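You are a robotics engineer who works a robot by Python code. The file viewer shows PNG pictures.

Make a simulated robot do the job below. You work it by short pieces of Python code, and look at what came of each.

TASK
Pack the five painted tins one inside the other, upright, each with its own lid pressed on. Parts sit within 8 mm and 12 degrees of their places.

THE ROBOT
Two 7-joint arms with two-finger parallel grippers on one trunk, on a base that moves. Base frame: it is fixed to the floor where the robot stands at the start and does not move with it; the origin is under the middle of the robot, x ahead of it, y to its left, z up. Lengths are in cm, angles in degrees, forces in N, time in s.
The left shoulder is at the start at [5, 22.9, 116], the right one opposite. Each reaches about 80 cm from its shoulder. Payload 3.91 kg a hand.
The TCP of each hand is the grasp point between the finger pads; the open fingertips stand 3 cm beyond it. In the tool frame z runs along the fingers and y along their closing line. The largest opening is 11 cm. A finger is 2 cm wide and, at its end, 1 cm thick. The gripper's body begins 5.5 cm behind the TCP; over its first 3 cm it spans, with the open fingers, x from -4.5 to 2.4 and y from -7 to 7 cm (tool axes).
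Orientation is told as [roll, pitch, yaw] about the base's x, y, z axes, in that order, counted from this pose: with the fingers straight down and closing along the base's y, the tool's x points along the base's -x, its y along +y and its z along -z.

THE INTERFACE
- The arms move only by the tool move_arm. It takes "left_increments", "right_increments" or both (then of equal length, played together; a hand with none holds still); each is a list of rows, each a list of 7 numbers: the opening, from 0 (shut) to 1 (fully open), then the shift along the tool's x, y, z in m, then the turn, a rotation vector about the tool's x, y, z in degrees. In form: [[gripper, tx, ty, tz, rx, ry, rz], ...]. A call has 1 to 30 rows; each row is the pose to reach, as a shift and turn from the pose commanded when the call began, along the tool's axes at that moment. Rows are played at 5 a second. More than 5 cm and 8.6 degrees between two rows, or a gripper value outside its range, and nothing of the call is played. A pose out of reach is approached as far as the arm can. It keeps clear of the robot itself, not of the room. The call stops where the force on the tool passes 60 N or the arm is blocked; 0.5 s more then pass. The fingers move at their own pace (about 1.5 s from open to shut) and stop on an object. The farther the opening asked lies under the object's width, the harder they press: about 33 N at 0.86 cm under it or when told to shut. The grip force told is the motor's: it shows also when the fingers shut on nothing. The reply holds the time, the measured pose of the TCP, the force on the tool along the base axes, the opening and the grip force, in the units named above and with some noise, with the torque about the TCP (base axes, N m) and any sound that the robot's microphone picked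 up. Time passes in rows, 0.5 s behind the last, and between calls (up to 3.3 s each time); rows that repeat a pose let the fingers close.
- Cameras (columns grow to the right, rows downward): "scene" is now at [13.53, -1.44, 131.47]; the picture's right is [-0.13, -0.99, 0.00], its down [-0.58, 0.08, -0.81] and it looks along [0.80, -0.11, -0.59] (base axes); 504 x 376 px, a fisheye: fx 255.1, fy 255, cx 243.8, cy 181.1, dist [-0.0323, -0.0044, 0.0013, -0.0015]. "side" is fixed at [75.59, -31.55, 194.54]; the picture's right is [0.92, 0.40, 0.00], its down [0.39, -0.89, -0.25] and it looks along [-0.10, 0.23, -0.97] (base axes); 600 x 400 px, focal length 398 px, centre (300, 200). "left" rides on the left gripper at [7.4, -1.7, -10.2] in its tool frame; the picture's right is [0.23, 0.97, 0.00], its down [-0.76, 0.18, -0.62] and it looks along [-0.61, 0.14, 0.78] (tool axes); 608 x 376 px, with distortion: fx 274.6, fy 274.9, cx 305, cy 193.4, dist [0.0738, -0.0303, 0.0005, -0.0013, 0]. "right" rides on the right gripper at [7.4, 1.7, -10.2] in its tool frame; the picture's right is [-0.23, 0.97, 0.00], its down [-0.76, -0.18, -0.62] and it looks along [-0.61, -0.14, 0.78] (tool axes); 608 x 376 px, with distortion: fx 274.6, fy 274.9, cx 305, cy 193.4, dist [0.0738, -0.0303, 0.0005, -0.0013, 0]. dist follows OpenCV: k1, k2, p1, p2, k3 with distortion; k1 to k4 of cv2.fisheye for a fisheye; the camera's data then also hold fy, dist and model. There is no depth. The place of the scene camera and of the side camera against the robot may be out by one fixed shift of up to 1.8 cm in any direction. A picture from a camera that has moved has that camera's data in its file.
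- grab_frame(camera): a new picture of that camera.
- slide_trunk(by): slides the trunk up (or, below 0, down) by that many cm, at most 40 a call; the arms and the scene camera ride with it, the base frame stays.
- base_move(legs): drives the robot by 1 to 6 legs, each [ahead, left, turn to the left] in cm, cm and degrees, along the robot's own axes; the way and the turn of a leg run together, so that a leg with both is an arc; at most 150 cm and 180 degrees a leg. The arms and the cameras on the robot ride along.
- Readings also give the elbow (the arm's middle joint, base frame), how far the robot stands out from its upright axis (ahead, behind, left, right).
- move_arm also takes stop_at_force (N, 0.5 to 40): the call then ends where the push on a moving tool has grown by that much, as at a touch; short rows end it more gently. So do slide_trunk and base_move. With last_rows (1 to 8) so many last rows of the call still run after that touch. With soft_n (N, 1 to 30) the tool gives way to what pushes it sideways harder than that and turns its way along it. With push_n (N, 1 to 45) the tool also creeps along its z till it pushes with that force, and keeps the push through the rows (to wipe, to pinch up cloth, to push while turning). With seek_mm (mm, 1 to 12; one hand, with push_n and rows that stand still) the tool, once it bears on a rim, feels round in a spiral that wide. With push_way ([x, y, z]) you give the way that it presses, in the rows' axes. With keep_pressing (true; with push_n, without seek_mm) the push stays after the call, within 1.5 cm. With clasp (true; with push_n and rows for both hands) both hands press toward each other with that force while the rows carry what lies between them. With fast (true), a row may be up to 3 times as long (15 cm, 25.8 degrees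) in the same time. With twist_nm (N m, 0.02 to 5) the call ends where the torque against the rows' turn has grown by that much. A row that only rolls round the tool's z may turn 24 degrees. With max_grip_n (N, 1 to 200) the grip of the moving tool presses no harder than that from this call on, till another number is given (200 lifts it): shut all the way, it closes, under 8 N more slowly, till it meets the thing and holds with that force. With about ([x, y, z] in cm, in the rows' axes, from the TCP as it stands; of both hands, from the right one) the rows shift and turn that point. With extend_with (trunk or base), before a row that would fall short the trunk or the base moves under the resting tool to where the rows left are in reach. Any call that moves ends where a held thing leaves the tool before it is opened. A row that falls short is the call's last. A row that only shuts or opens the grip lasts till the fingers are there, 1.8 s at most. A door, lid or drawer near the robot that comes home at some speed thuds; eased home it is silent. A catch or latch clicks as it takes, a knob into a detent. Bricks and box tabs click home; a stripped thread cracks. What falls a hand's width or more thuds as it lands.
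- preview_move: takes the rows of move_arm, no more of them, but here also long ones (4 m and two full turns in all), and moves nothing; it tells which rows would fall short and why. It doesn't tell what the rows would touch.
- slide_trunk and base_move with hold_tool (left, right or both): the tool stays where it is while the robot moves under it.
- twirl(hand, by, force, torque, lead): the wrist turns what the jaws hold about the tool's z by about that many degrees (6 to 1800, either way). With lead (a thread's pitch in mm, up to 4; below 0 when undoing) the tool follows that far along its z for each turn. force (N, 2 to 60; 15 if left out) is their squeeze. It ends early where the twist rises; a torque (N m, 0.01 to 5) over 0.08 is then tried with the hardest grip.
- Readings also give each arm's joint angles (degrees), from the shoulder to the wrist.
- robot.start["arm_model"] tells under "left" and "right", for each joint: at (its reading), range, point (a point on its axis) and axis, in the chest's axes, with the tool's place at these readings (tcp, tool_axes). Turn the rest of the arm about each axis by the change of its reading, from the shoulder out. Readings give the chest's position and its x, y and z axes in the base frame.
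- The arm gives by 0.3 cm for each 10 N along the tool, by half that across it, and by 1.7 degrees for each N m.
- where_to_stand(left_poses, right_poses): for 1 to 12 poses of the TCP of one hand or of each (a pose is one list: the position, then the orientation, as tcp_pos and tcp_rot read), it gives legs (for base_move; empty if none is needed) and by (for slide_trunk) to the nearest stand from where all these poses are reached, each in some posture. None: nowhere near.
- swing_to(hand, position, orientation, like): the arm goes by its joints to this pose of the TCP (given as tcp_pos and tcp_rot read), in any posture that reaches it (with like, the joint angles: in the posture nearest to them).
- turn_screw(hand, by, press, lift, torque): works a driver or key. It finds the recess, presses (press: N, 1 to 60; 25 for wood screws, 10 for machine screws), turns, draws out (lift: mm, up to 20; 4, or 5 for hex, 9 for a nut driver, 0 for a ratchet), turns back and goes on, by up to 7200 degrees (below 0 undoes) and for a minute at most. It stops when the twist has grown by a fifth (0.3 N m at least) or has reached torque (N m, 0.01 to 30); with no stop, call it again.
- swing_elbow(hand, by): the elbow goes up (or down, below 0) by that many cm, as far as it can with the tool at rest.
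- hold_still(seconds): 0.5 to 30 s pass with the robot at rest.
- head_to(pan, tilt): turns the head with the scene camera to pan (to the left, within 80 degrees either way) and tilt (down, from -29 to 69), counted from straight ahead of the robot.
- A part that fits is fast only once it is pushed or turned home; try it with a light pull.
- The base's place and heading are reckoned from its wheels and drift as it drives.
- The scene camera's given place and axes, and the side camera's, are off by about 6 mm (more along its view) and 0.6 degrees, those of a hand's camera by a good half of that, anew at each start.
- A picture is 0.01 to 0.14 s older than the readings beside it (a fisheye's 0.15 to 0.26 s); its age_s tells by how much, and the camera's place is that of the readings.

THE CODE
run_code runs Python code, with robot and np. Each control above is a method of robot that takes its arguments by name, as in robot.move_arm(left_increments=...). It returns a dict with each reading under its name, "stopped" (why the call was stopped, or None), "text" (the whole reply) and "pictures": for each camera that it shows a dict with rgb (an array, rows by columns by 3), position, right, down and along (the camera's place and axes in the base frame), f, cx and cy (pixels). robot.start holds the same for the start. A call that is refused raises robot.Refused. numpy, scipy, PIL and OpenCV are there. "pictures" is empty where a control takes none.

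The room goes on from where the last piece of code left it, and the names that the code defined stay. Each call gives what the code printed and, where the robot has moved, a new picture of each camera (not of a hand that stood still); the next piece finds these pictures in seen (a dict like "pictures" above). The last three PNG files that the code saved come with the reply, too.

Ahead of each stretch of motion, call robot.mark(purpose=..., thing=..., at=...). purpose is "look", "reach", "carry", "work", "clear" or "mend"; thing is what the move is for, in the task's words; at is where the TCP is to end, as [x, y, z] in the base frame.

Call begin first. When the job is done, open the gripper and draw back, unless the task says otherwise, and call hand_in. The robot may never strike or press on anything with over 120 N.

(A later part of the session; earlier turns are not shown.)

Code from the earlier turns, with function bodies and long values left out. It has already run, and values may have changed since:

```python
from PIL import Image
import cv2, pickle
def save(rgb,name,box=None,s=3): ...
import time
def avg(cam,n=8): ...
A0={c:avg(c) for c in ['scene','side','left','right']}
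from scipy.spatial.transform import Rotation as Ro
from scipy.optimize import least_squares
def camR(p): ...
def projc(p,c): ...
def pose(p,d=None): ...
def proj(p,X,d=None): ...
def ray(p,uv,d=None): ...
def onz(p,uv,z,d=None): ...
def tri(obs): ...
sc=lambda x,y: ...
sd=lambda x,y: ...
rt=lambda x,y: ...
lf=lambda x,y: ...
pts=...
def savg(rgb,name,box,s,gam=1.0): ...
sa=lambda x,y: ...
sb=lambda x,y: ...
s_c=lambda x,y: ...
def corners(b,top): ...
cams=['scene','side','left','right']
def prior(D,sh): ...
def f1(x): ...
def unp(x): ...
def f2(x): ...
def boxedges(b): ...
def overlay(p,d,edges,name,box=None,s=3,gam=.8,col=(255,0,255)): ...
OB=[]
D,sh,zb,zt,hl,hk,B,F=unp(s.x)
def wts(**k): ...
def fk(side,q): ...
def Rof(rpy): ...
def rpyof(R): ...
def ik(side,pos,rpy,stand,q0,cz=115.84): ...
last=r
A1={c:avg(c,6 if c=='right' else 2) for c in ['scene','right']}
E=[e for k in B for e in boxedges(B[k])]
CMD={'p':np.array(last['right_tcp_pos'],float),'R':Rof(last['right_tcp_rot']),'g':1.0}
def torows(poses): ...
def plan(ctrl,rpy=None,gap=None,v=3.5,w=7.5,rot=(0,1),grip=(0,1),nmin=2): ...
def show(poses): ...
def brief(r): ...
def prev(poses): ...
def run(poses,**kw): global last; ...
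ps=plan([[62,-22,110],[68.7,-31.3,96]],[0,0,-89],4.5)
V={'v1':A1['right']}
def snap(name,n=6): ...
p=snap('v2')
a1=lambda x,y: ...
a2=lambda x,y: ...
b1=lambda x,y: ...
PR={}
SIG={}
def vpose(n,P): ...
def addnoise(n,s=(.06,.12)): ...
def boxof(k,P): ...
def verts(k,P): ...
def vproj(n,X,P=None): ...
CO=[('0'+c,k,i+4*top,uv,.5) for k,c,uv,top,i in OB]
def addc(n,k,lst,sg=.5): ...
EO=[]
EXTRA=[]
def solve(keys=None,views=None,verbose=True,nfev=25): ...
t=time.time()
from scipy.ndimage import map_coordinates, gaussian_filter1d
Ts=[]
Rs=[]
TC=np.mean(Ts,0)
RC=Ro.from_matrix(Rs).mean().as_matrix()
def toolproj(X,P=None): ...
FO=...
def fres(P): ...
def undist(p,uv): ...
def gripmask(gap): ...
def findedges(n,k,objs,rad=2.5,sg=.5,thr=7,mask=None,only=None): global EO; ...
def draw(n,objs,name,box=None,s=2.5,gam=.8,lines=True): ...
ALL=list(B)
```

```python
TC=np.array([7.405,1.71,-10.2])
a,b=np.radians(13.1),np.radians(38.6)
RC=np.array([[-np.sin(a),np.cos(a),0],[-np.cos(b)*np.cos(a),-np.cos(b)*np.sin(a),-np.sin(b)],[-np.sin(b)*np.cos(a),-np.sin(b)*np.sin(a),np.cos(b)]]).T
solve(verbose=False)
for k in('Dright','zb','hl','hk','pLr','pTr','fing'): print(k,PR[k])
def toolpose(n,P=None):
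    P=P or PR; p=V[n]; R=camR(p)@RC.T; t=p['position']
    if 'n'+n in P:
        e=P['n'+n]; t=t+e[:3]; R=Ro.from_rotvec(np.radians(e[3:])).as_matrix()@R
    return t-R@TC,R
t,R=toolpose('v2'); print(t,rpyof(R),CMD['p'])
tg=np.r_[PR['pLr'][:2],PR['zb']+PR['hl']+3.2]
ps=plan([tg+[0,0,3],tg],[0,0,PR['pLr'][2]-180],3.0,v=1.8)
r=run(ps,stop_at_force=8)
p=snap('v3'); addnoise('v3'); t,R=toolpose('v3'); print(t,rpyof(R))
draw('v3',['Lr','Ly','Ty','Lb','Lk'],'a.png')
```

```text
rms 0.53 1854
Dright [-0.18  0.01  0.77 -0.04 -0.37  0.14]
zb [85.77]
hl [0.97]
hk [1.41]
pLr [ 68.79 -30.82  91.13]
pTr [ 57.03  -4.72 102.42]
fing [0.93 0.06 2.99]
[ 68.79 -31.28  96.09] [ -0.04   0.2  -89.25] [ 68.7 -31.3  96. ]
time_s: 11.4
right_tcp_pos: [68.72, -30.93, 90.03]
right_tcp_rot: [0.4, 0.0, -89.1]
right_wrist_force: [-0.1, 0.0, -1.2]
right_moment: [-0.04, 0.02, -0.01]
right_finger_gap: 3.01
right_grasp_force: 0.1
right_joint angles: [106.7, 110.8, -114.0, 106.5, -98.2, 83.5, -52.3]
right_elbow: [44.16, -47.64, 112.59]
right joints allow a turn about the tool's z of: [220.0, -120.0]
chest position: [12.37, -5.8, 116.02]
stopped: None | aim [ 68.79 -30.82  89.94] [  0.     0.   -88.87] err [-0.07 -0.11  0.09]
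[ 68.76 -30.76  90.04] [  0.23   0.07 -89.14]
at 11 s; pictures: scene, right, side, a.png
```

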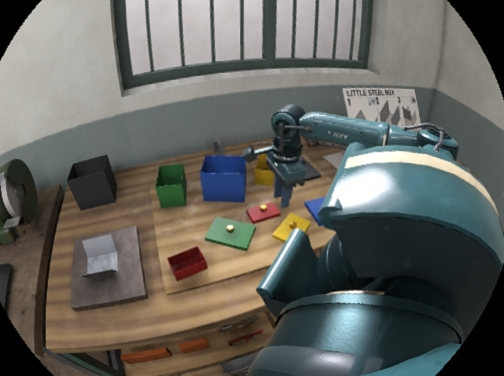

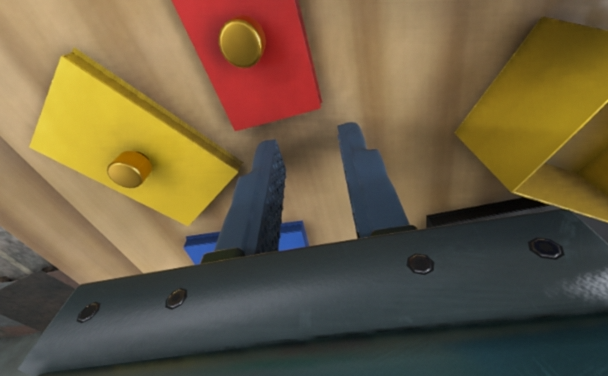

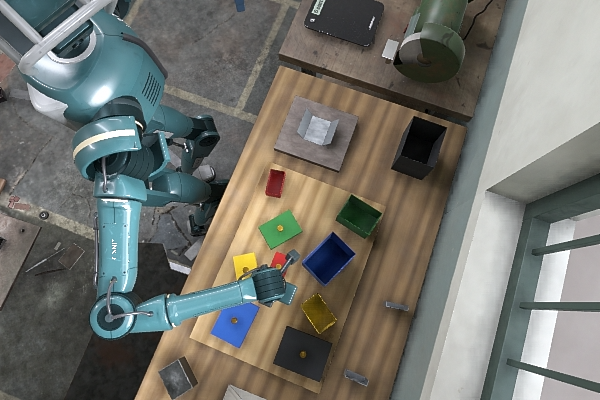

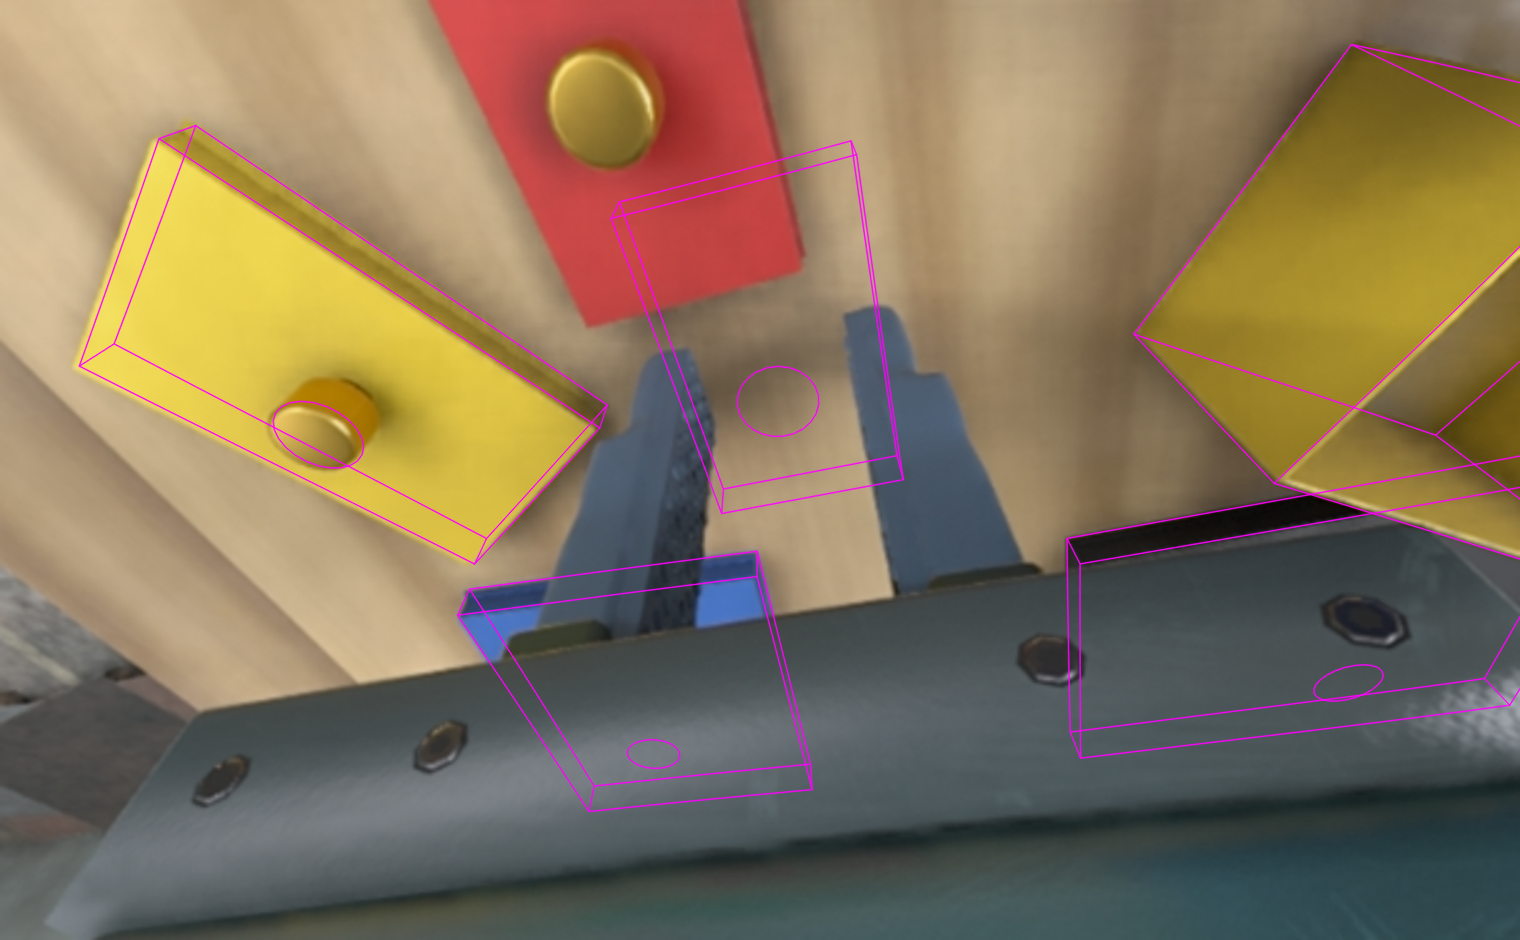

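```python
def sidesnap(n):
    p=avg('side',2); p['cam']='side'; p['ep']=0; V[n]=p; return p
sidesnap('s3'); p=snap('v3b',3)
print('still?',np.abs(V['v3b']['rgb']/V['v3b']['rgb'].mean()-V['v3']['rgb']/V['v3']['rgb'].mean())[0:140,160:340].max())
def vonz(n,uv,z):
    R,t=vpose(n,PR); v=R@undist(V[n],np.array(uv,float))[0]; return t+v*(z-t[2])/v[2]
ztop=(PR['zb']+PR['hl'])[0]
c=vonz('v3',a2(600,110),ztop+1.41); c1=vonz('v3',a2(587,328),ztop); c2=vonz('v3',a2(802,270),ztop); print(c,c1,c2)
PR['pLr2']=np.array([c[0],c[1],np.degrees(np.arctan2(*(c2-c1)[[1,0]]))+90])
addc('v3','Lr2',[(a2(600,110),2),(a2(587,328),1),(a2(802,270),1)])
ALL=[k if k!='Lr' else 'Lr2' for k in ALL]
for it in range(2):
    for k in('Lr2','Ly','Ty','Lb','Lk'): findedges('v3',k,ALL,rad=3)
    solve(verbose=it==1)
draw('v3',['Lr2','Ly','Ty','Lb','Lk'],'a.png'); draw('s3',ALL,'b.png',(140,70,480,400),3.5)
```

```text
still? 0.027229421078165394
[ 67.25 -25.34  88.15] [ 65.22 -29.12  86.74] [ 69.69 -28.87  86.74]
rms 0.52 2075
rms 0.52 2076
Dscene [-0.12 -0.13  0.55  0.8  -0.45 -0.01] +- [0.28 0.31 0.41 0.14 0.14 0.11]
Dside [-0.11 -0.15  0.21 -0.07 -0.21 -0.09] +- [0.31 0.31 0.38 0.18 0.17 0.16]
Dleft [ 0.08  0.12 -0.05 -0.19  0.08 -0.51] +- [0.17 0.18 0.25 0.24 0.18 0.28]
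Dright [-0.19  0.01  0.77 -0.   -0.33  0.14] +- [0.04 0.07 0.11 0.1  0.12 0.11]
sh [ 0.92  0.77 -0.35] +- [0.37 0.31 0.38]
odo [ 0.14  0.1  -0.33] +- [0.11 0.16 0.14]
zb [85.8] +- [0.15]
zt [84.9] +- [0.19]
hl [1.] +- [0.02]
hk [1.4] +- [0.03]
pTk [89.66 19.42 92.55] +- [0.16 0.11 0.3 ]
sTk [12.11  9.27 11.1 ] +- [0.07 0.08 0.1 ]
pTg [ 81.6   -4.82 170.42] +- [0.1  0.08 0.29]
sTg [9.47 6.77 7.1 ] +- [0.07 0.05 0.07]
pTb [ 78.5  -18.8   68.29] +- [0.07 0.07 0.26]
sTb [10.9   7.88  9.21] +- [0.04 0.07 0.05]
pTr [ 57.02  -4.73 102.47] +- [0.06 0.05 0.3 ]
sTr [6.91 4.09 3.16] +- [0.03 0.04 0.06]
pTy [ 81.38 -32.04 148.62] +- [0.07 0.09 0.2 ]
sTy [8.28 5.51 5.2 ] +- [0.05 0.02 0.03]
pLg [ 63.43 -15.79  54.14] +- [0.05 0.05 0.26]
sLg [9.9  7.04] +- [0.04 0.04]
pLy [ 59.75 -29.59 125.39] +- [0.05 0.06 0.2 ]
sLy [8.56 5.77] +- [0.03 0.03]
pLr [ 68.79 -30.77  91.14] +- [0.05 0.07 0.23]
sLr [7.31 4.45] +- [0.03 0.02]
pLb [ 62.51 -42.28  87.62] +- [0.07 0.09 0.22]
sLb [11.22  8.46] +- [0.07 0.05]
pLk [ 81.79 -42.67   3.  ] +- [0.08 0.11 0.3 ]
sLk [12.44  9.64] +- [0.08 0.06]
nv1 [-0.   -0.    0.01 -0.04 -0.02  0.04] +- [0.06 0.06 0.06 0.09 0.09 0.09]
nv2 [-0.01  0.02  0.01 -0.07 -0.01  0.03] +- [0.05 0.05 0.04 0.1  0.09 0.08]
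n0right [ 0.01 -0.01  0.01 -0.07  0.03 -0.13] +- [0.06 0.06 0.06 0.1  0.09 0.13]
n1scene [ 0.05  0.01 -0.   -0.03 -0.04  0.05] +- [0.09 0.09 0.09 0.1  0.09 0.13]
fing [0.93 0.06 2.99] +- [0.02 0.03 0.09]
nv3 [-0.01 -0.03 -0.04  0.02 -0.08 -0.04] +- [0.05 0.05 0.05 0.09 0.09 0.08]
pLr2 [ 67.27 -25.34  93.03] +- [0.05 0.06 0.26]
at 11 s; pictures: a.png, b.png
```

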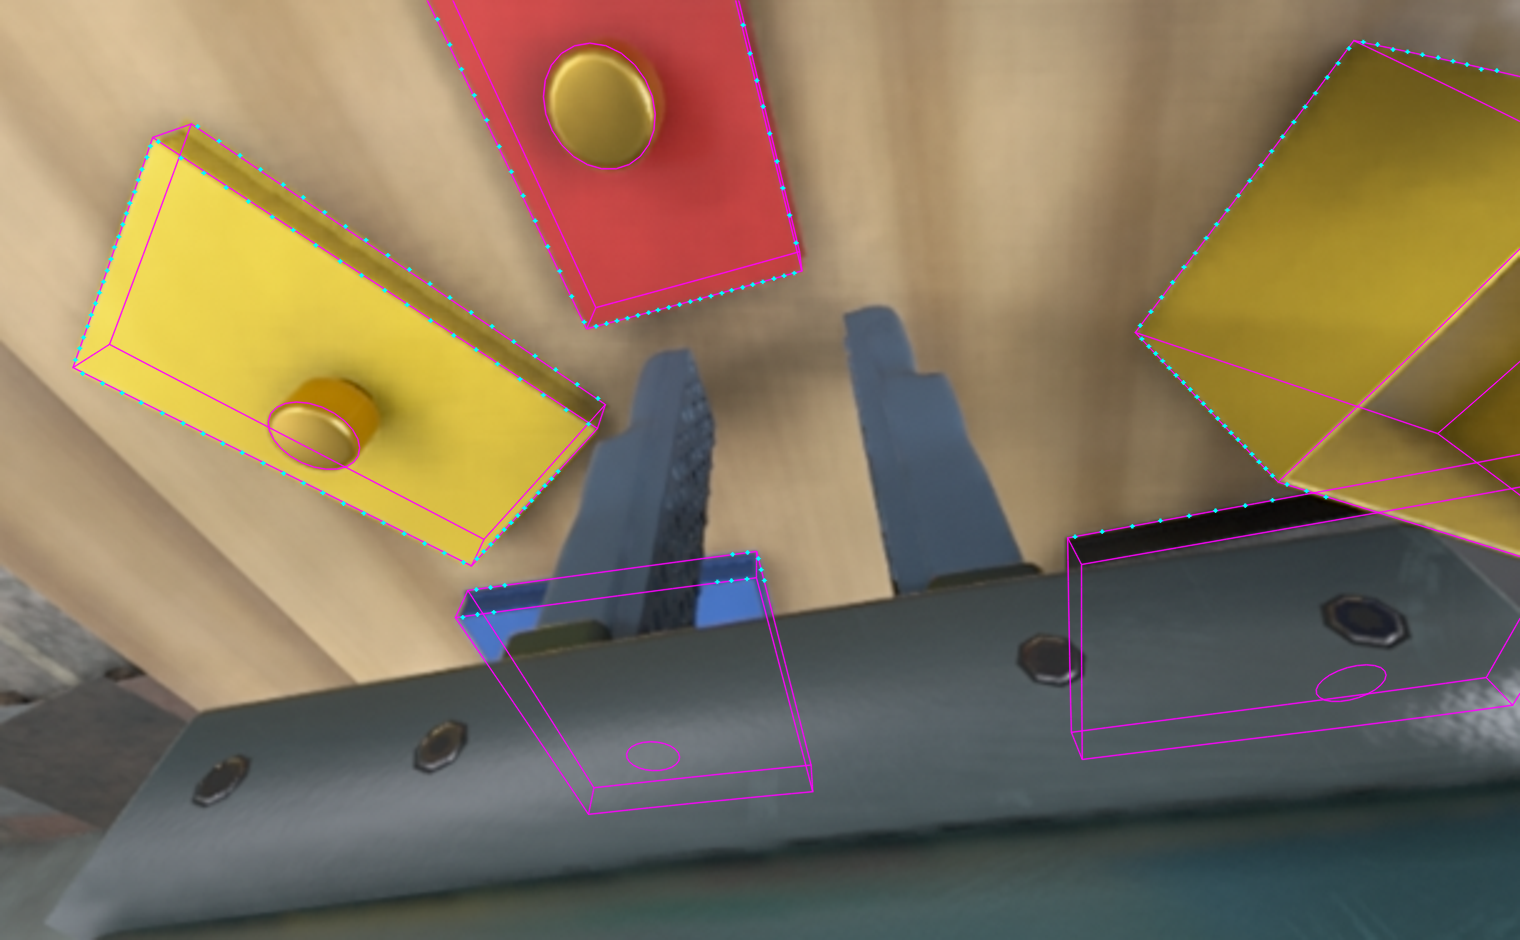

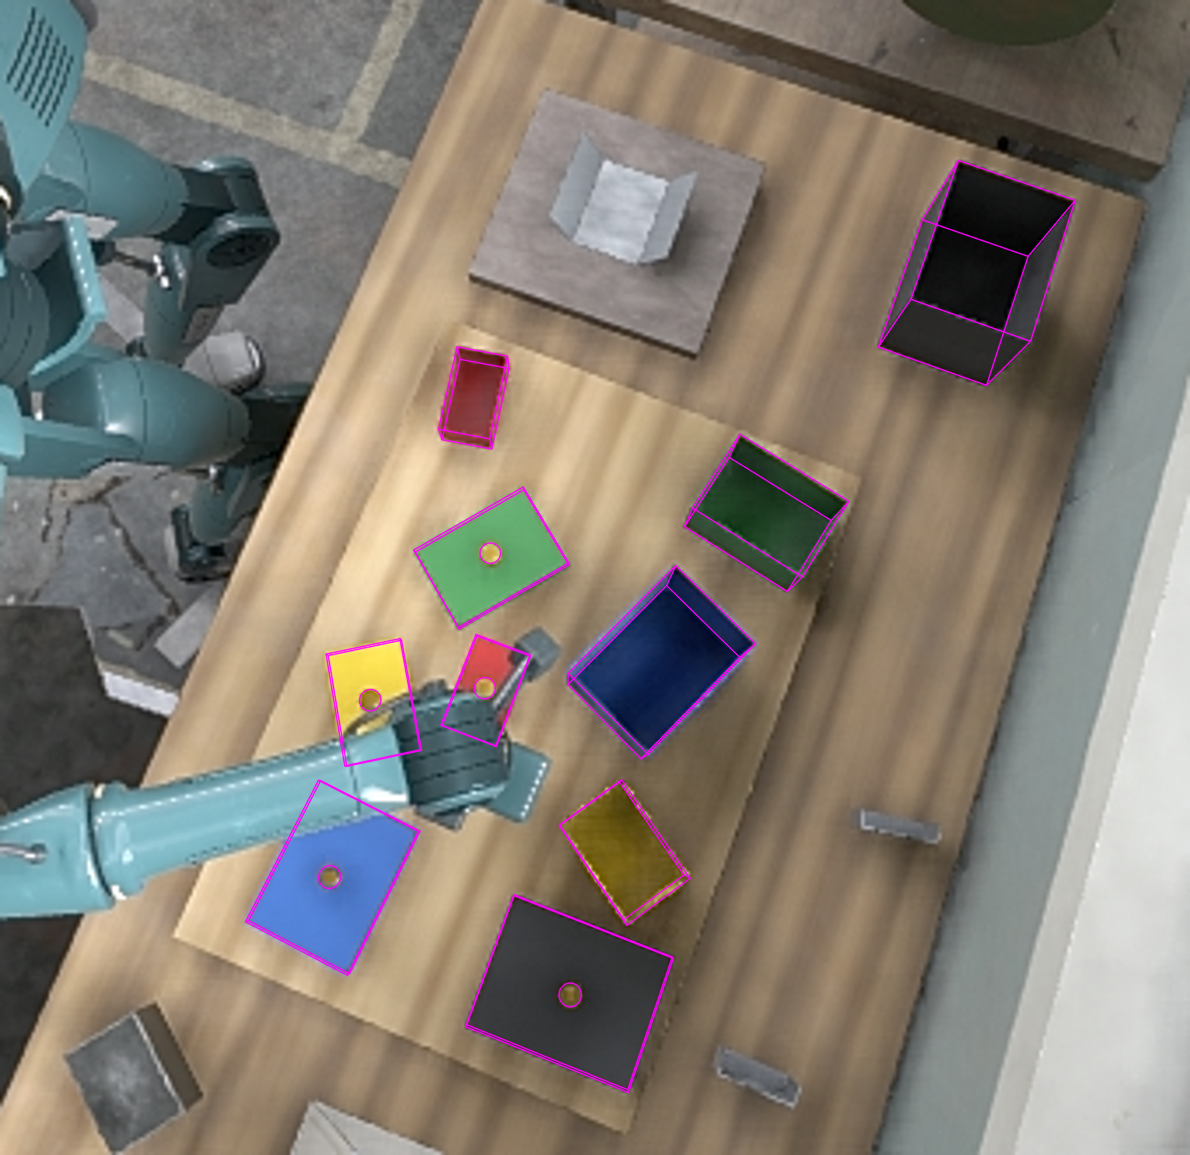

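```python
tg=np.r_[PR['pLr2'][:2],PR['zb']+PR['hl']+3.17]
robot.mark(purpose='reach',thing='red lid',at=tg.tolist())
c=CMD['p']
ps=plan([c+[-.5,1,2.2],tg+[0,-.3,2.2],tg],[0,0,PR['pLr2'][2]-180+.2],3.0,v=1.8)
r=run(ps)
p=snap('v4'); addnoise('v4'); t,R=toolpose('v4'); print(t,rpyof(R))
draw('v4',['Lr2','Ly','Ty','Lb','Lk'],'a.png')
```

```text
time_s: 13.2
right_tcp_pos: [67.3, -25.28, 89.95]
right_tcp_rot: [0.1, 0.1, -86.7]
right_wrist_force: [-0.7, 0.1, 0.4]
right_moment: [0.03, 0.0, 0.02]
right_finger_gap: 3.01
right_grasp_force: 0.1
right_joint angles: [106.7, 105.8, -116.1, 112.7, -98.1, 82.4, -43.8]
right_elbow: [46.33, -46.7, 113.0]
right joints allow a turn about the tool's z of: [210.0, -120.0]
chest position: [12.37, -5.79, 115.95]
stopped: None | aim [ 67.27 -25.34  89.97] [  0.     0.   -86.77] err [ 0.03  0.06 -0.02]
[ 67.37 -25.17  90.01] [  0.23   0.23 -86.69]
at 13 s; pictures: scene, right, side, a.png
```

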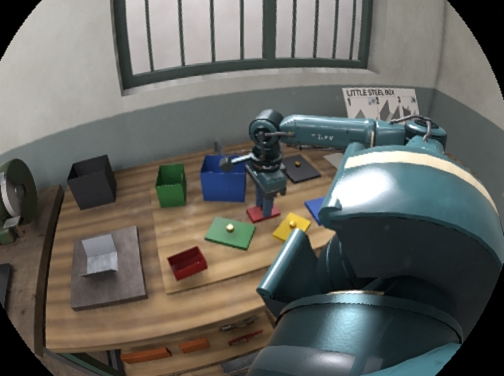

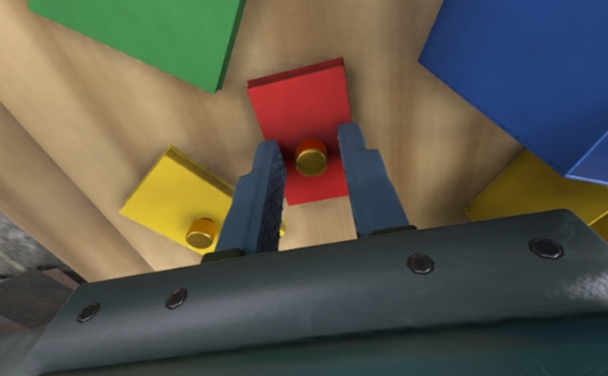

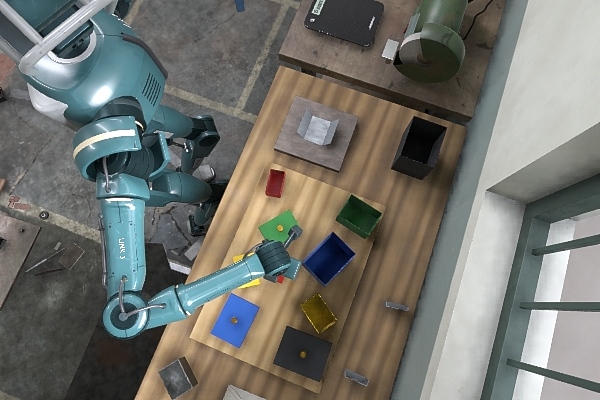

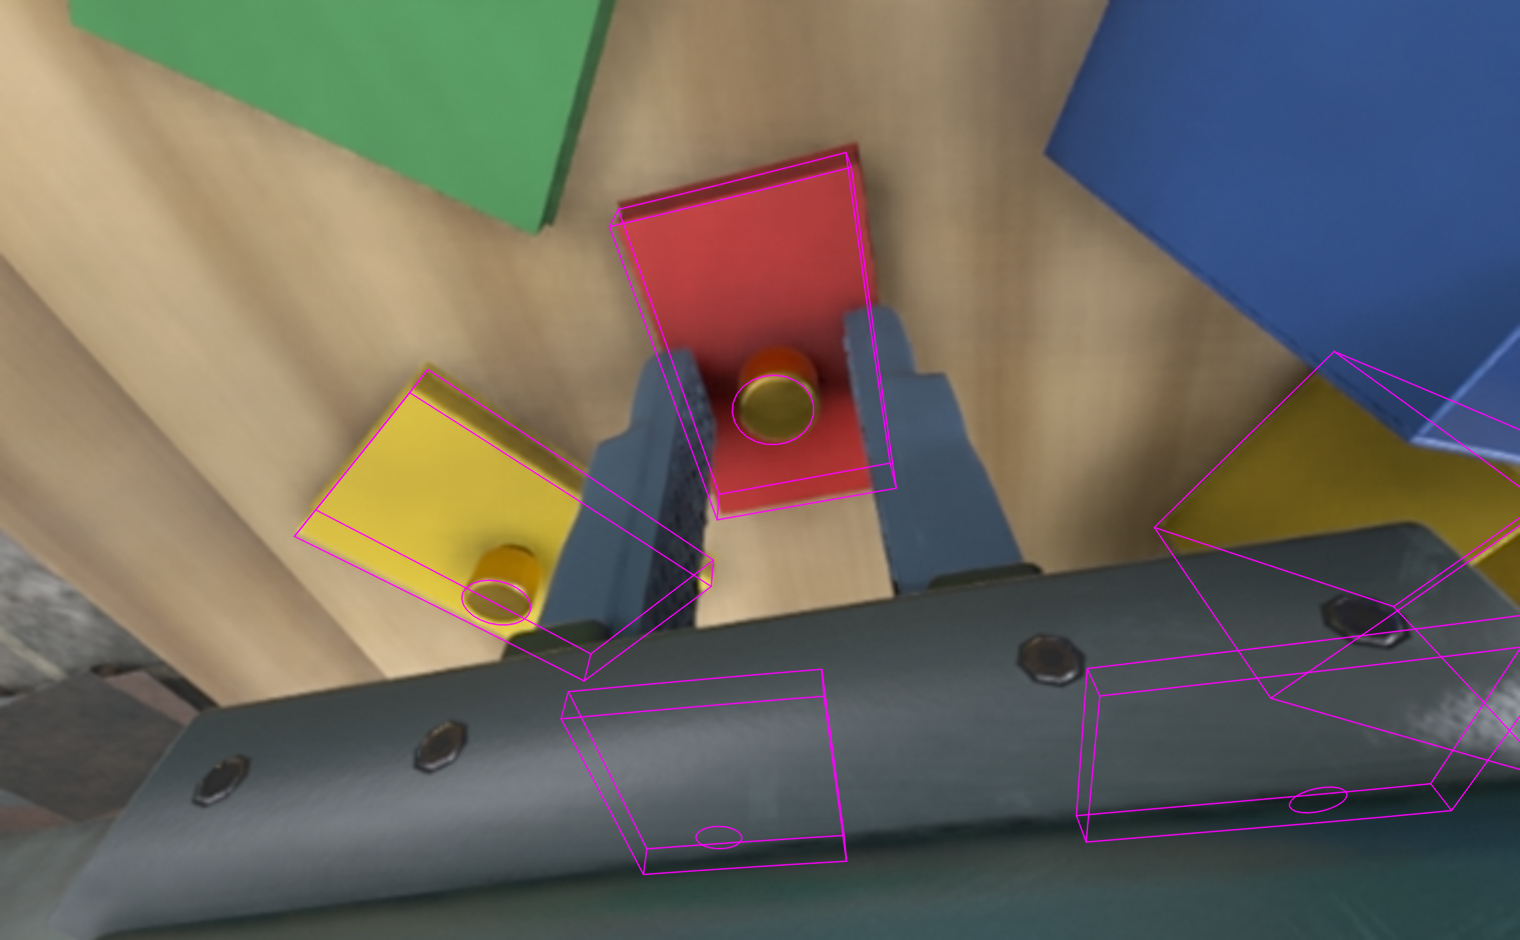

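```python
for n in('v1','v2','v3','v4','0right'): SIG['n'+n]=(np.zeros(6),np.array([.09]*3+[.16]*3))
for it,rad in enumerate((4.5,2.5,2)):
    for k in('Lr2','Ly','Ty','Lg','Tb'): findedges('v4',k,ALL,rad=rad)
    solve(['nv4'],['v4'],verbose=False)
solve(verbose=False)
for n in('v1','v2','v3','v4'):
    t,R=toolpose(n); print(n,'fit',t,rpyof(R),'read',V[n]['tcp'],V[n]['rot'],'cmd',V[n].get('cmd',[0])[0],'n',PR['n'+n])
for k in('Dright','zb','hl','hk','pLr2','pTr','sTr','sLr','pTy'): print(k,PR[k])
def hold(gap,n=1): return [(CMD['p'].copy(),CMD['R'].copy(),gap/11)]*n
r=run(hold(0))
p=snap('v5'); addnoise('v5',(.09,.16)); savg(p['rgb'],'a.png',(200,30,440,250),5,.8)
```

```text
rms 1.31 203
rms 0.82 207
rms 0.85 208
rms 0.53 2270
v1 fit [ 52.15   6.52 118.6 ] [ 0.17  0.12 41.08] read [ 52.09   6.54 118.56] [-0.05  0.2  41.1 ] cmd 0 n [-0.    0.01 -0.    0.03  0.02  0.05]
v2 fit [ 68.81 -31.24  96.11] [ -0.05   0.22 -89.22] read [ 68.61 -31.36  96.07] [ -0.2   0.3 -89.2] cmd [ 68.7 -31.3  96. ] n [ 0.01  0.03  0.01 -0.06 -0.03  0.02]
v3 fit [ 68.79 -30.76  89.99] [  0.29   0.11 -89.23] read [ 68.72 -30.93  90.03] [  0.4   0.  -89.1] cmd [ 68.79 -30.82  89.94] n [ 0.03 -0.02 -0.05  0.05 -0.06 -0.08]
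v4 fit [ 67.28 -25.23  90.02] [  0.15   0.21 -86.66] read [ 67.3  -25.28  89.95] [  0.1   0.1 -86.7] cmd [ 67.27 -25.34  89.97] n [-0.08 -0.05 -0.   -0.03  0.07  0.03]
Dright [-0.17  0.02  0.79  0.04 -0.39  0.11]
zb [85.71]
hl [1.03]
hk [1.4]
pLr2 [ 67.3  -25.34  92.91]
pTr [ 57.01  -4.7  102.48]
sTr [6.92 4.09 3.17]
sLr [7.31 4.46]
pTy [ 81.43 -32.07 148.6 ]
time_s: 13.9
right_tcp_pos: [67.31, -25.27, 89.95]
right_tcp_rot: [0.1, 0.1, -86.6]
right_wrist_force: [-0.3, 0.7, 0.4]
right_mean force: [0.14, 0.08, 0.23]
right_moment: [0.04, 0.02, 0.0]
right_finger_gap: 1.4
right_grasp_force: 32.8
right_joint angles: [106.7, 105.8, -116.1, 112.7, -98.0, 82.4, -43.8]
right_elbow: [46.37, -46.77, 113.45]
right joints allow a turn about the tool's z of: [210.0, -120.0]
chest position: [12.37, -5.79, 115.95]
stopped: None | aim [ 67.27 -25.34  89.97] [  0.     0.   -86.77] err [ 0.04  0.07 -0.02]
at 14 s; pictures: scene, right, side, a.png
```

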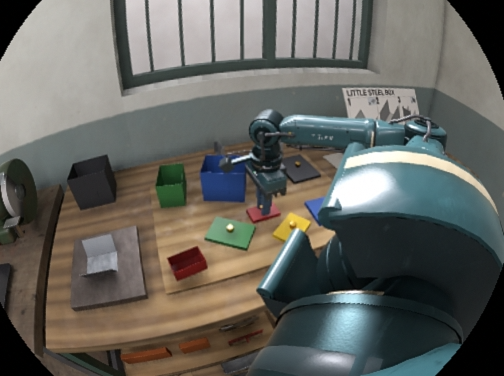

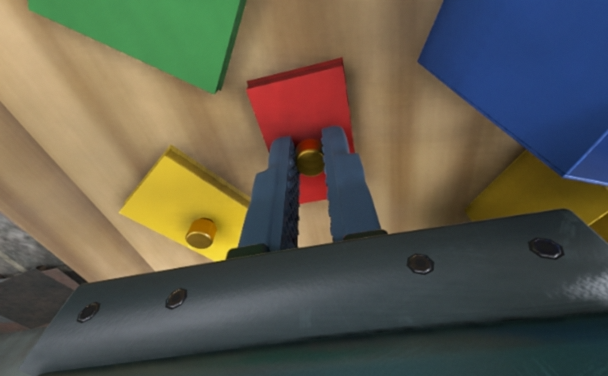

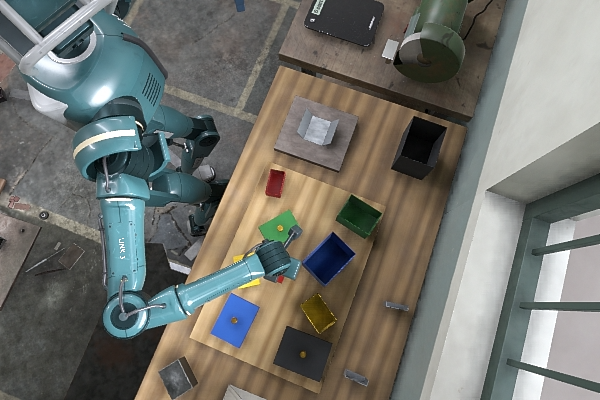

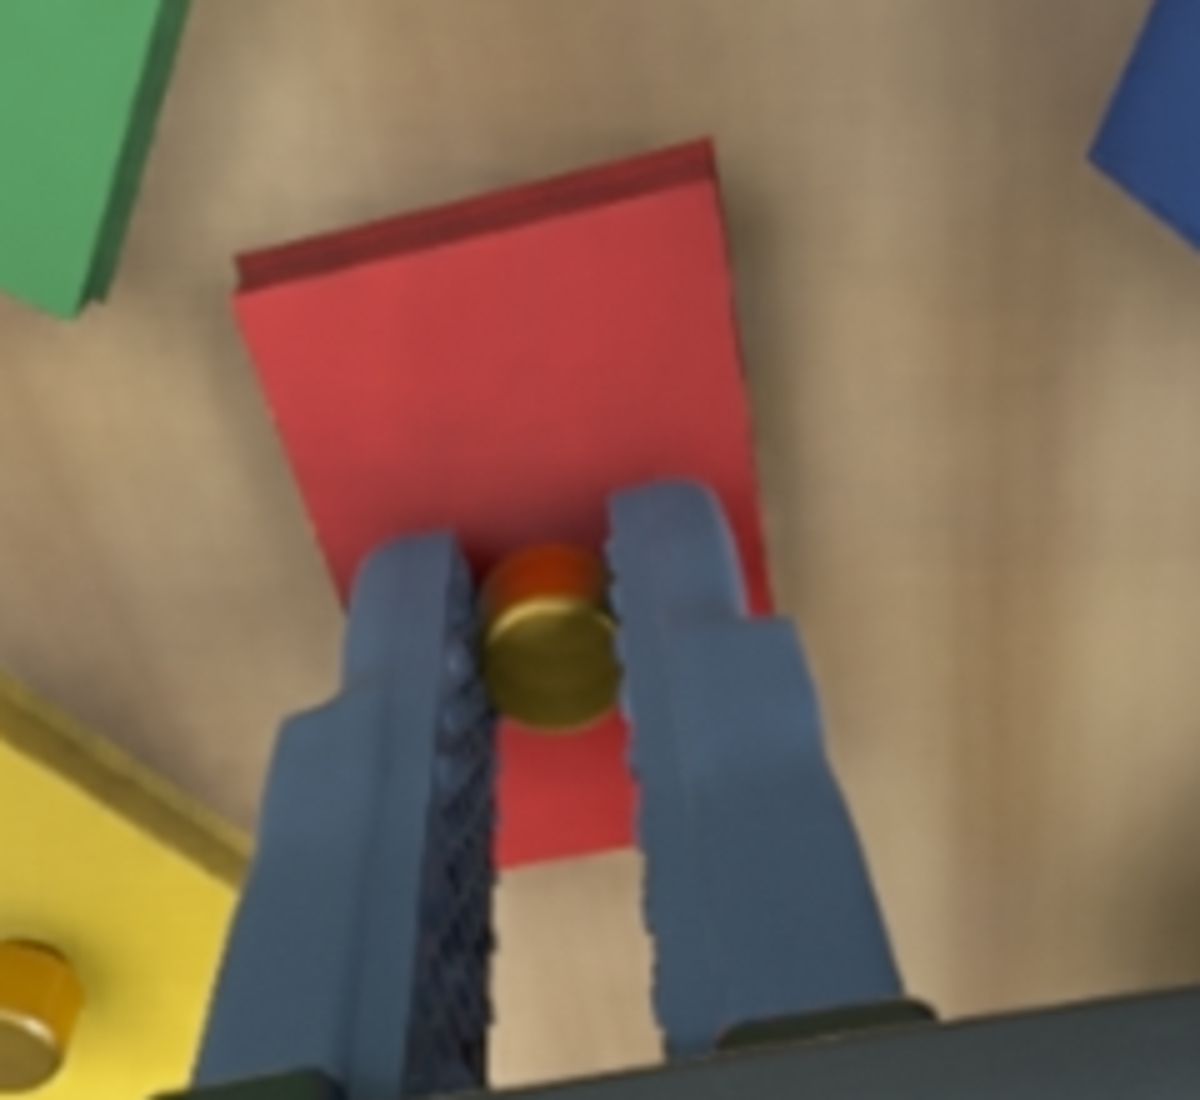

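```python
PR['fl']=np.array([0.03]);SIG['fl']=(np.array([0.03]),np.array([.1]))
def verts(k,P):
    b=boxof(k,P); b0=b.copy()
    if k[0]=='L': b0[3:5]+=2*P['fl'][0]
    X=np.r_[corners(b0,0),corners(b,1),[[b[0],b[1],b[6]+b[5]+P['hk'][0]]]]
    if 't'+k in P:
        c=X[4:8].mean(0); X=(X-c)@Ro.from_rotvec(np.radians(np.r_[P['t'+k],0])).as_matrix().T+c
    return X
CO=[o if not(o[1][0]=='L' and o[2]<4) else o[:4]+(1.5,) for o in CO]
solve(verbose=False)
for k in('Dright','zb','hl','hk','fl','pLr2','pTr','sTr','sLr','sTy','sLy'): print(k,PR[k])
rim=PR['zb'][0]+PR['sTr'][2]
tg=np.r_[PR['pTr'][:2],rim+4.25+1.5]
robot.mark(purpose='carry',thing='red lid',at=(tg-[0,0,2.3]).tolist())
c=CMD['p']
ps=plan([c+[-.5,0,6],tg+[1.5,-3,2.5],tg],[0,0,PR['pTr'][2]-180+.3],v=3.0)
r=run(ps)
p=snap('v6'); addnoise('v6',(.09,.16))
draw('v6',['Tr','Lg','Ly'],'a.png')
```

```text
rms 0.5 2277
Dright [-0.19  0.02  0.78  0.04 -0.34  0.16]
zb [85.77]
hl [0.96]
hk [1.39]
fl [0.06]
pLr2 [ 67.3  -25.35  92.89]
pTr [ 57.01  -4.71 102.45]
sTr [6.92 4.1  3.13]
sLr [7.29 4.44]
sTy [8.28 5.51 5.21]
sLy [8.58 5.77]
time_s: 16.7
right_tcp_pos: [57.07, -4.69, 94.75]
right_tcp_rot: [0.0, -0.1, -77.4]
right_wrist_force: [-0.1, 0.3, -0.2]
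right_moment: [0.0, 0.06, 0.0]
right_finger_gap: 1.4
right_grasp_force: 33.1
right_joint angles: [105.8, 72.1, -112.5, 128.6, -90.9, 81.3, -6.0]
right_elbow: [58.47, -34.34, 118.36]
right joints allow a turn about the tool's z of: [170.0, -160.0]
chest position: [12.38, -5.79, 115.98]
stopped: None | aim [57.01 -4.71 94.64] [  0.     0.   -77.25] err [0.06 0.02 0.11]
at 17 s; pictures: scene, right, side, a.png
```

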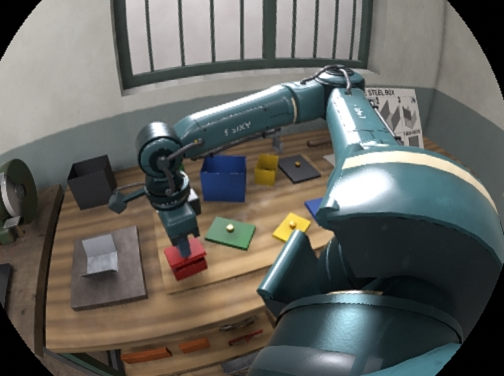

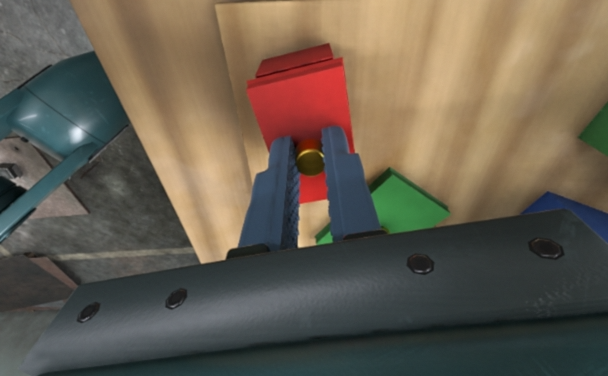

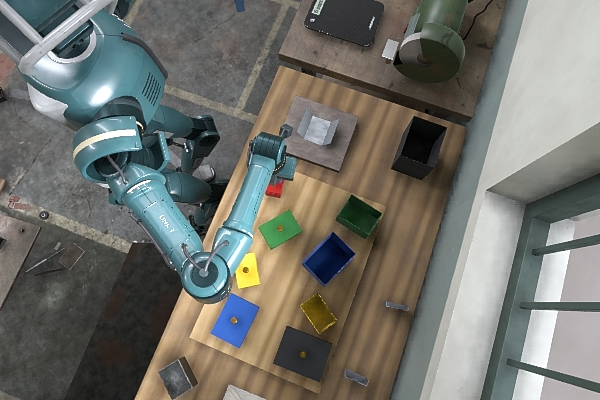

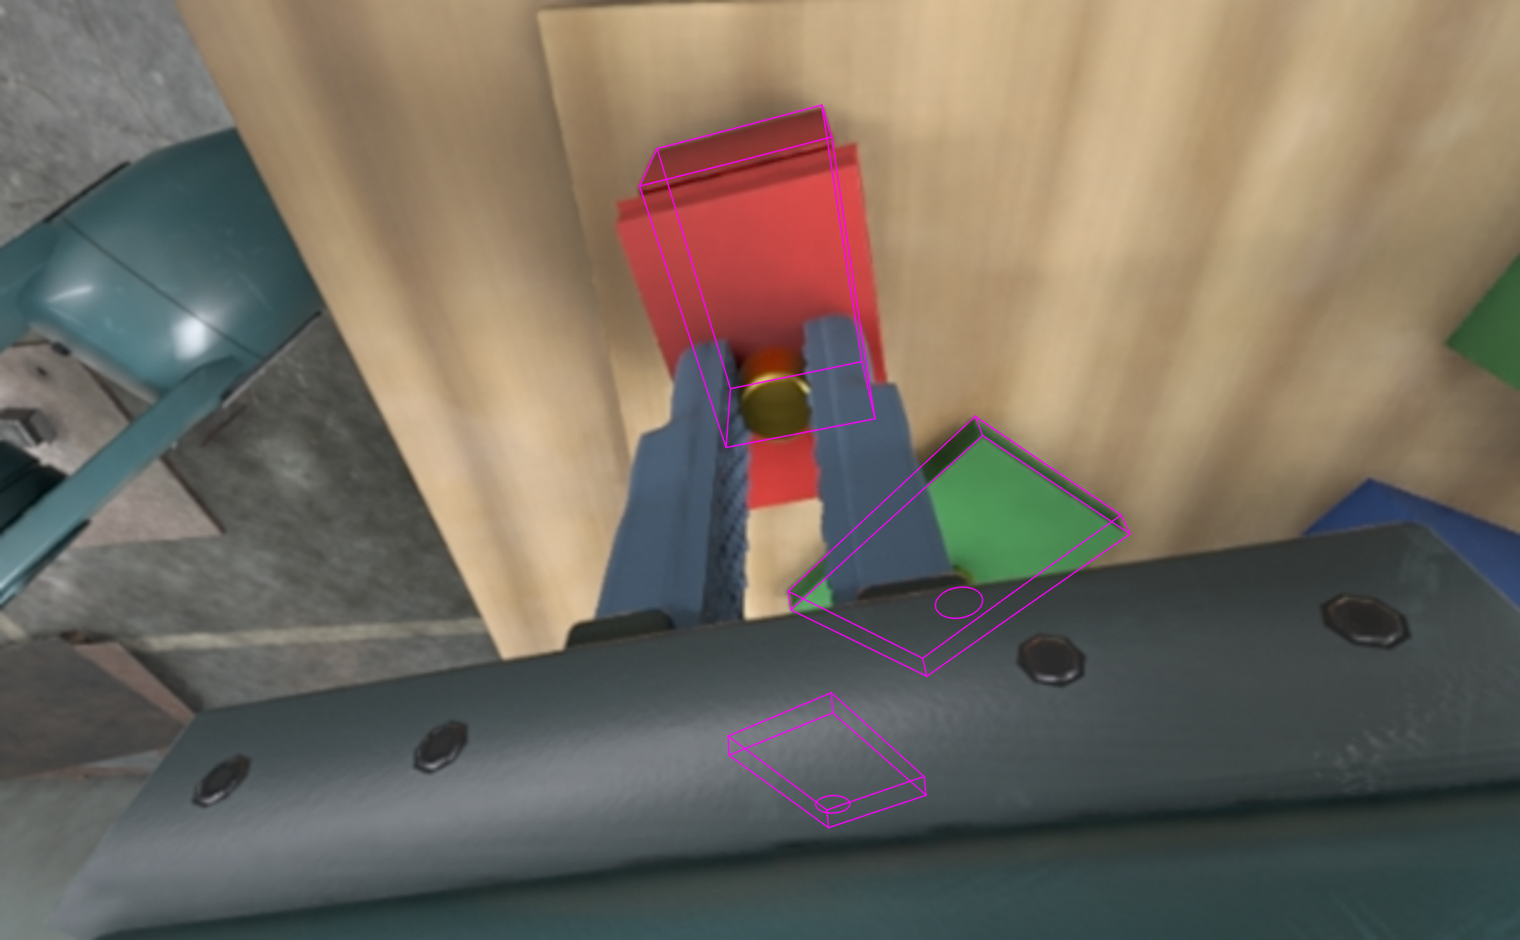

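```python
def fitview(n,ks,occ,rads=(4.5,2.5,2),also=()):
    for rad in rads:
        for k in ks: findedges(n,k,occ,rad=rad)
        solve(['n'+n]+list(also),[n],verbose=False)
def mkheld(n,c,yawoff,dz,dxy=(0,0)):
    t,R=toolpose(n); k='L'+c+'@'+n; b=t+R@[dxy[0],dxy[1],dz]; rp=rpyof(R)
    PR['p'+k]=np.r_[b[:2],rp[2]+yawoff]; PR['z'+k]=np.array([b[2]]); SIG['z'+k]=(np.array([b[2]]),np.array([.1]))
    PR['t'+k]=np.zeros(2); SIG['t'+k]=(np.zeros(2),np.array([.4,.4]))
    return k
def fitheld(n,k,rads=(4.5,2.5,1.5)):
    for rad in rads:
        findedges(n,k,[k],rad=rad); solve(['p'+k,'z'+k,'t'+k],[n],verbose=False)
def inhand(n,k):
    t,R=toolpose(n); b=verts(k,PR)[:4].mean(0); print('in hand',R.T@(b-t),'yaw',round((PR['p'+k][2]-rpyof(R)[2]+45)%90-45,2),'tilt',PR.get('t'+k),'| tool',t,rpyof(R))
def offs(k,T):
    b=verts(k,PR)[:4].mean(0); q=boxof(T,PR); d=np.r_[q[:2]-b[:2],q[6]+q[5]-b[2]]; dy=(q[2]-PR['p'+k][2]+90)%180-90
    print('to go (xy, to rim z)',d,'yaw',round(dy,2)); return d,dy
k=mkheld('v6','r',0,4.25,(-.1,0))
fitheld('v6',k)
fitview('v6',['Tr','Lg','Tg','Tb'],['Tr','Lg','Tg','Tb',k],also=['p'+k,'z'+k])
solve(verbose=False)
inhand('v4','Lr2');inhand('v6',k); d,dy=offs(k,'Tr'); print(PR['nv6'],PR['pTr'],PR['zb'])
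draw('v6',['Tr',k],'a.png',(220,20,400,220),7)
```

```text
rms 0.53 83
rms 0.43 83
rms 0.43 83
rms 0.38 168
rms 0.36 168
rms 0.36 168
rms 0.49 2433
in hand [-0.16  0.    4.3 ] yaw -0.32 tilt None | tool [ 67.27 -25.22  90.01] [  0.21   0.18 -86.8 ]
in hand [-0.11 -0.    4.21] yaw -0.48 tilt [0.73 0.13] | tool [57.11 -4.62 94.66] [  0.12  -0.03 -77.24]
to go (xy, to rim z) [-0.12 -0.   -1.65] yaw 0.07
[-0.01  0.04 -0.01 -0.04 -0.08  0.12] [ 57.02  -4.73 102.34] [85.71]
at 17 s; pictures: a.png
```

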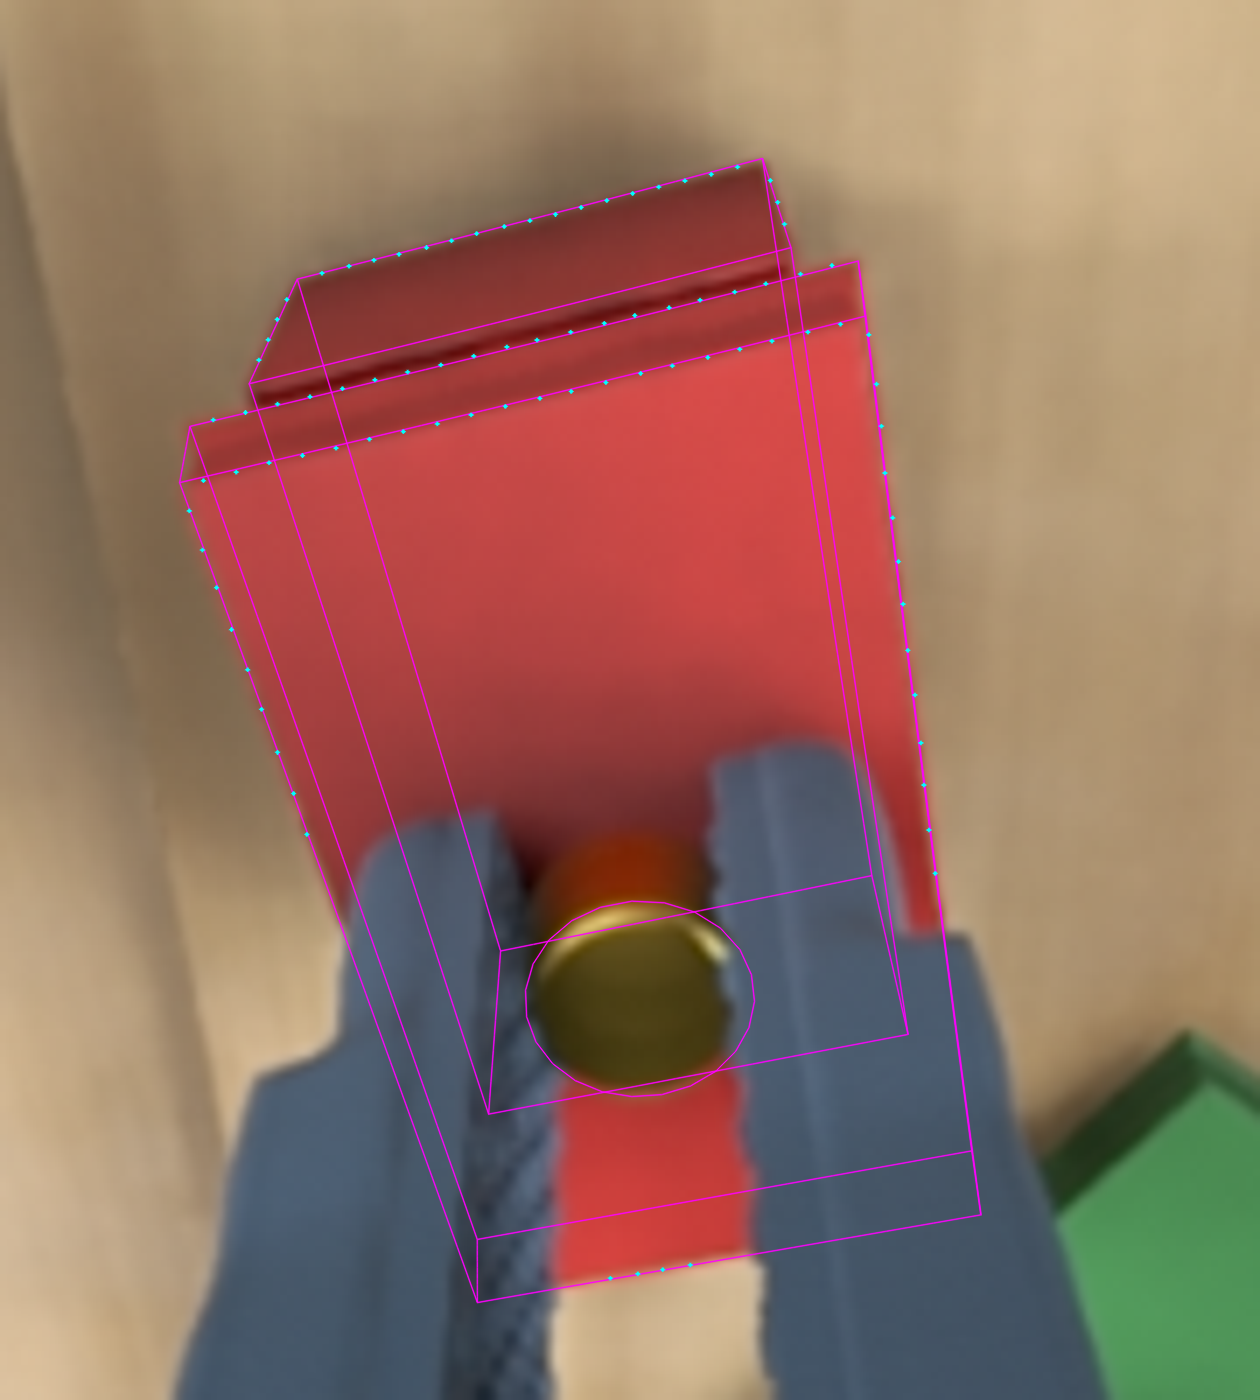

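```python
def sync(r,z_only=True):
    if r['stopped']:
        CMD['p'][2]=r['right_tcp_pos'][2]
def line(pts,yaw=0):
    R=Ro.from_euler('z',yaw,degrees=True).as_matrix()@CMD['R']
    return [(CMD['p']+np.array(q,float),R,CMD['g']) for q in pts]
ps=line([[d[0],d[1],z] for z in(-.5,-1.0,-1.4,-1.7,-1.95,-2.2,-2.45)],dy)
r=run(ps,stop_at_force=4); sync(r)
p=snap('v7'); addnoise('v7',(.09,.16))
k=mkheld('v7','r',-.4,4.25,(-.1,0)); fitheld('v7',k)
fitview('v7',['Tr','Lg','Tg','Tb'],['Tr','Lg','Tg','Tb',k],also=['p'+k,'z'+k])
inhand('v7',k); d,dy=offs(k,'Tr'); print(PR['nv7'])
draw('v7',['Tr',k],'a.png',(220,20,400,220),6)
```

```text
time_s: 18.8
right_tcp_pos: [57.0, -4.72, 92.36]
right_tcp_rot: [0.1, 0.0, -77.4]
right_wrist_force: [0.6, -0.5, 1.2]
right_moment: [0.02, 0.01, -0.01]
right_finger_gap: 1.4
right_grasp_force: 32.5
right_joint angles: [102.5, 71.8, -113.8, 128.3, -94.4, 78.3, -5.4]
right_elbow: [58.83, -34.04, 117.71]
right joints allow a turn about the tool's z of: [170.0, -160.0]
chest position: [12.36, -5.8, 115.98]
stopped in row 7 (right hand): the force on the tool changed by as much as was asked; the commanded pose now lies on the row's line, as far along as the tool got
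stopped: stopped in row 7 (right hand): the force on the tool changed by as much as was asked; the commanded pose now lies on the row's line, as far along as the tool got | aim [56.89 -4.71 92.19] [  0.     0.   -77.18] err [ 0.11 -0.01  0.17]
rms 0.44 83
rms 0.44 83
rms 0.44 83
rms 0.33 137
rms 0.33 137
rms 0.33 137
in hand [-0.1   0.    4.21] yaw -0.5 tilt [0.77 0.14] | tool [57.03 -4.65 92.4 ] [  0.18  -0.07 -77.5 ]
to go (xy, to rim z) [-0.05  0.02  0.61] yaw 0.35
[-0.    0.06  0.04 -0.08 -0.07 -0.04]
at 19 s; pictures: scene, right, side, a.png
```

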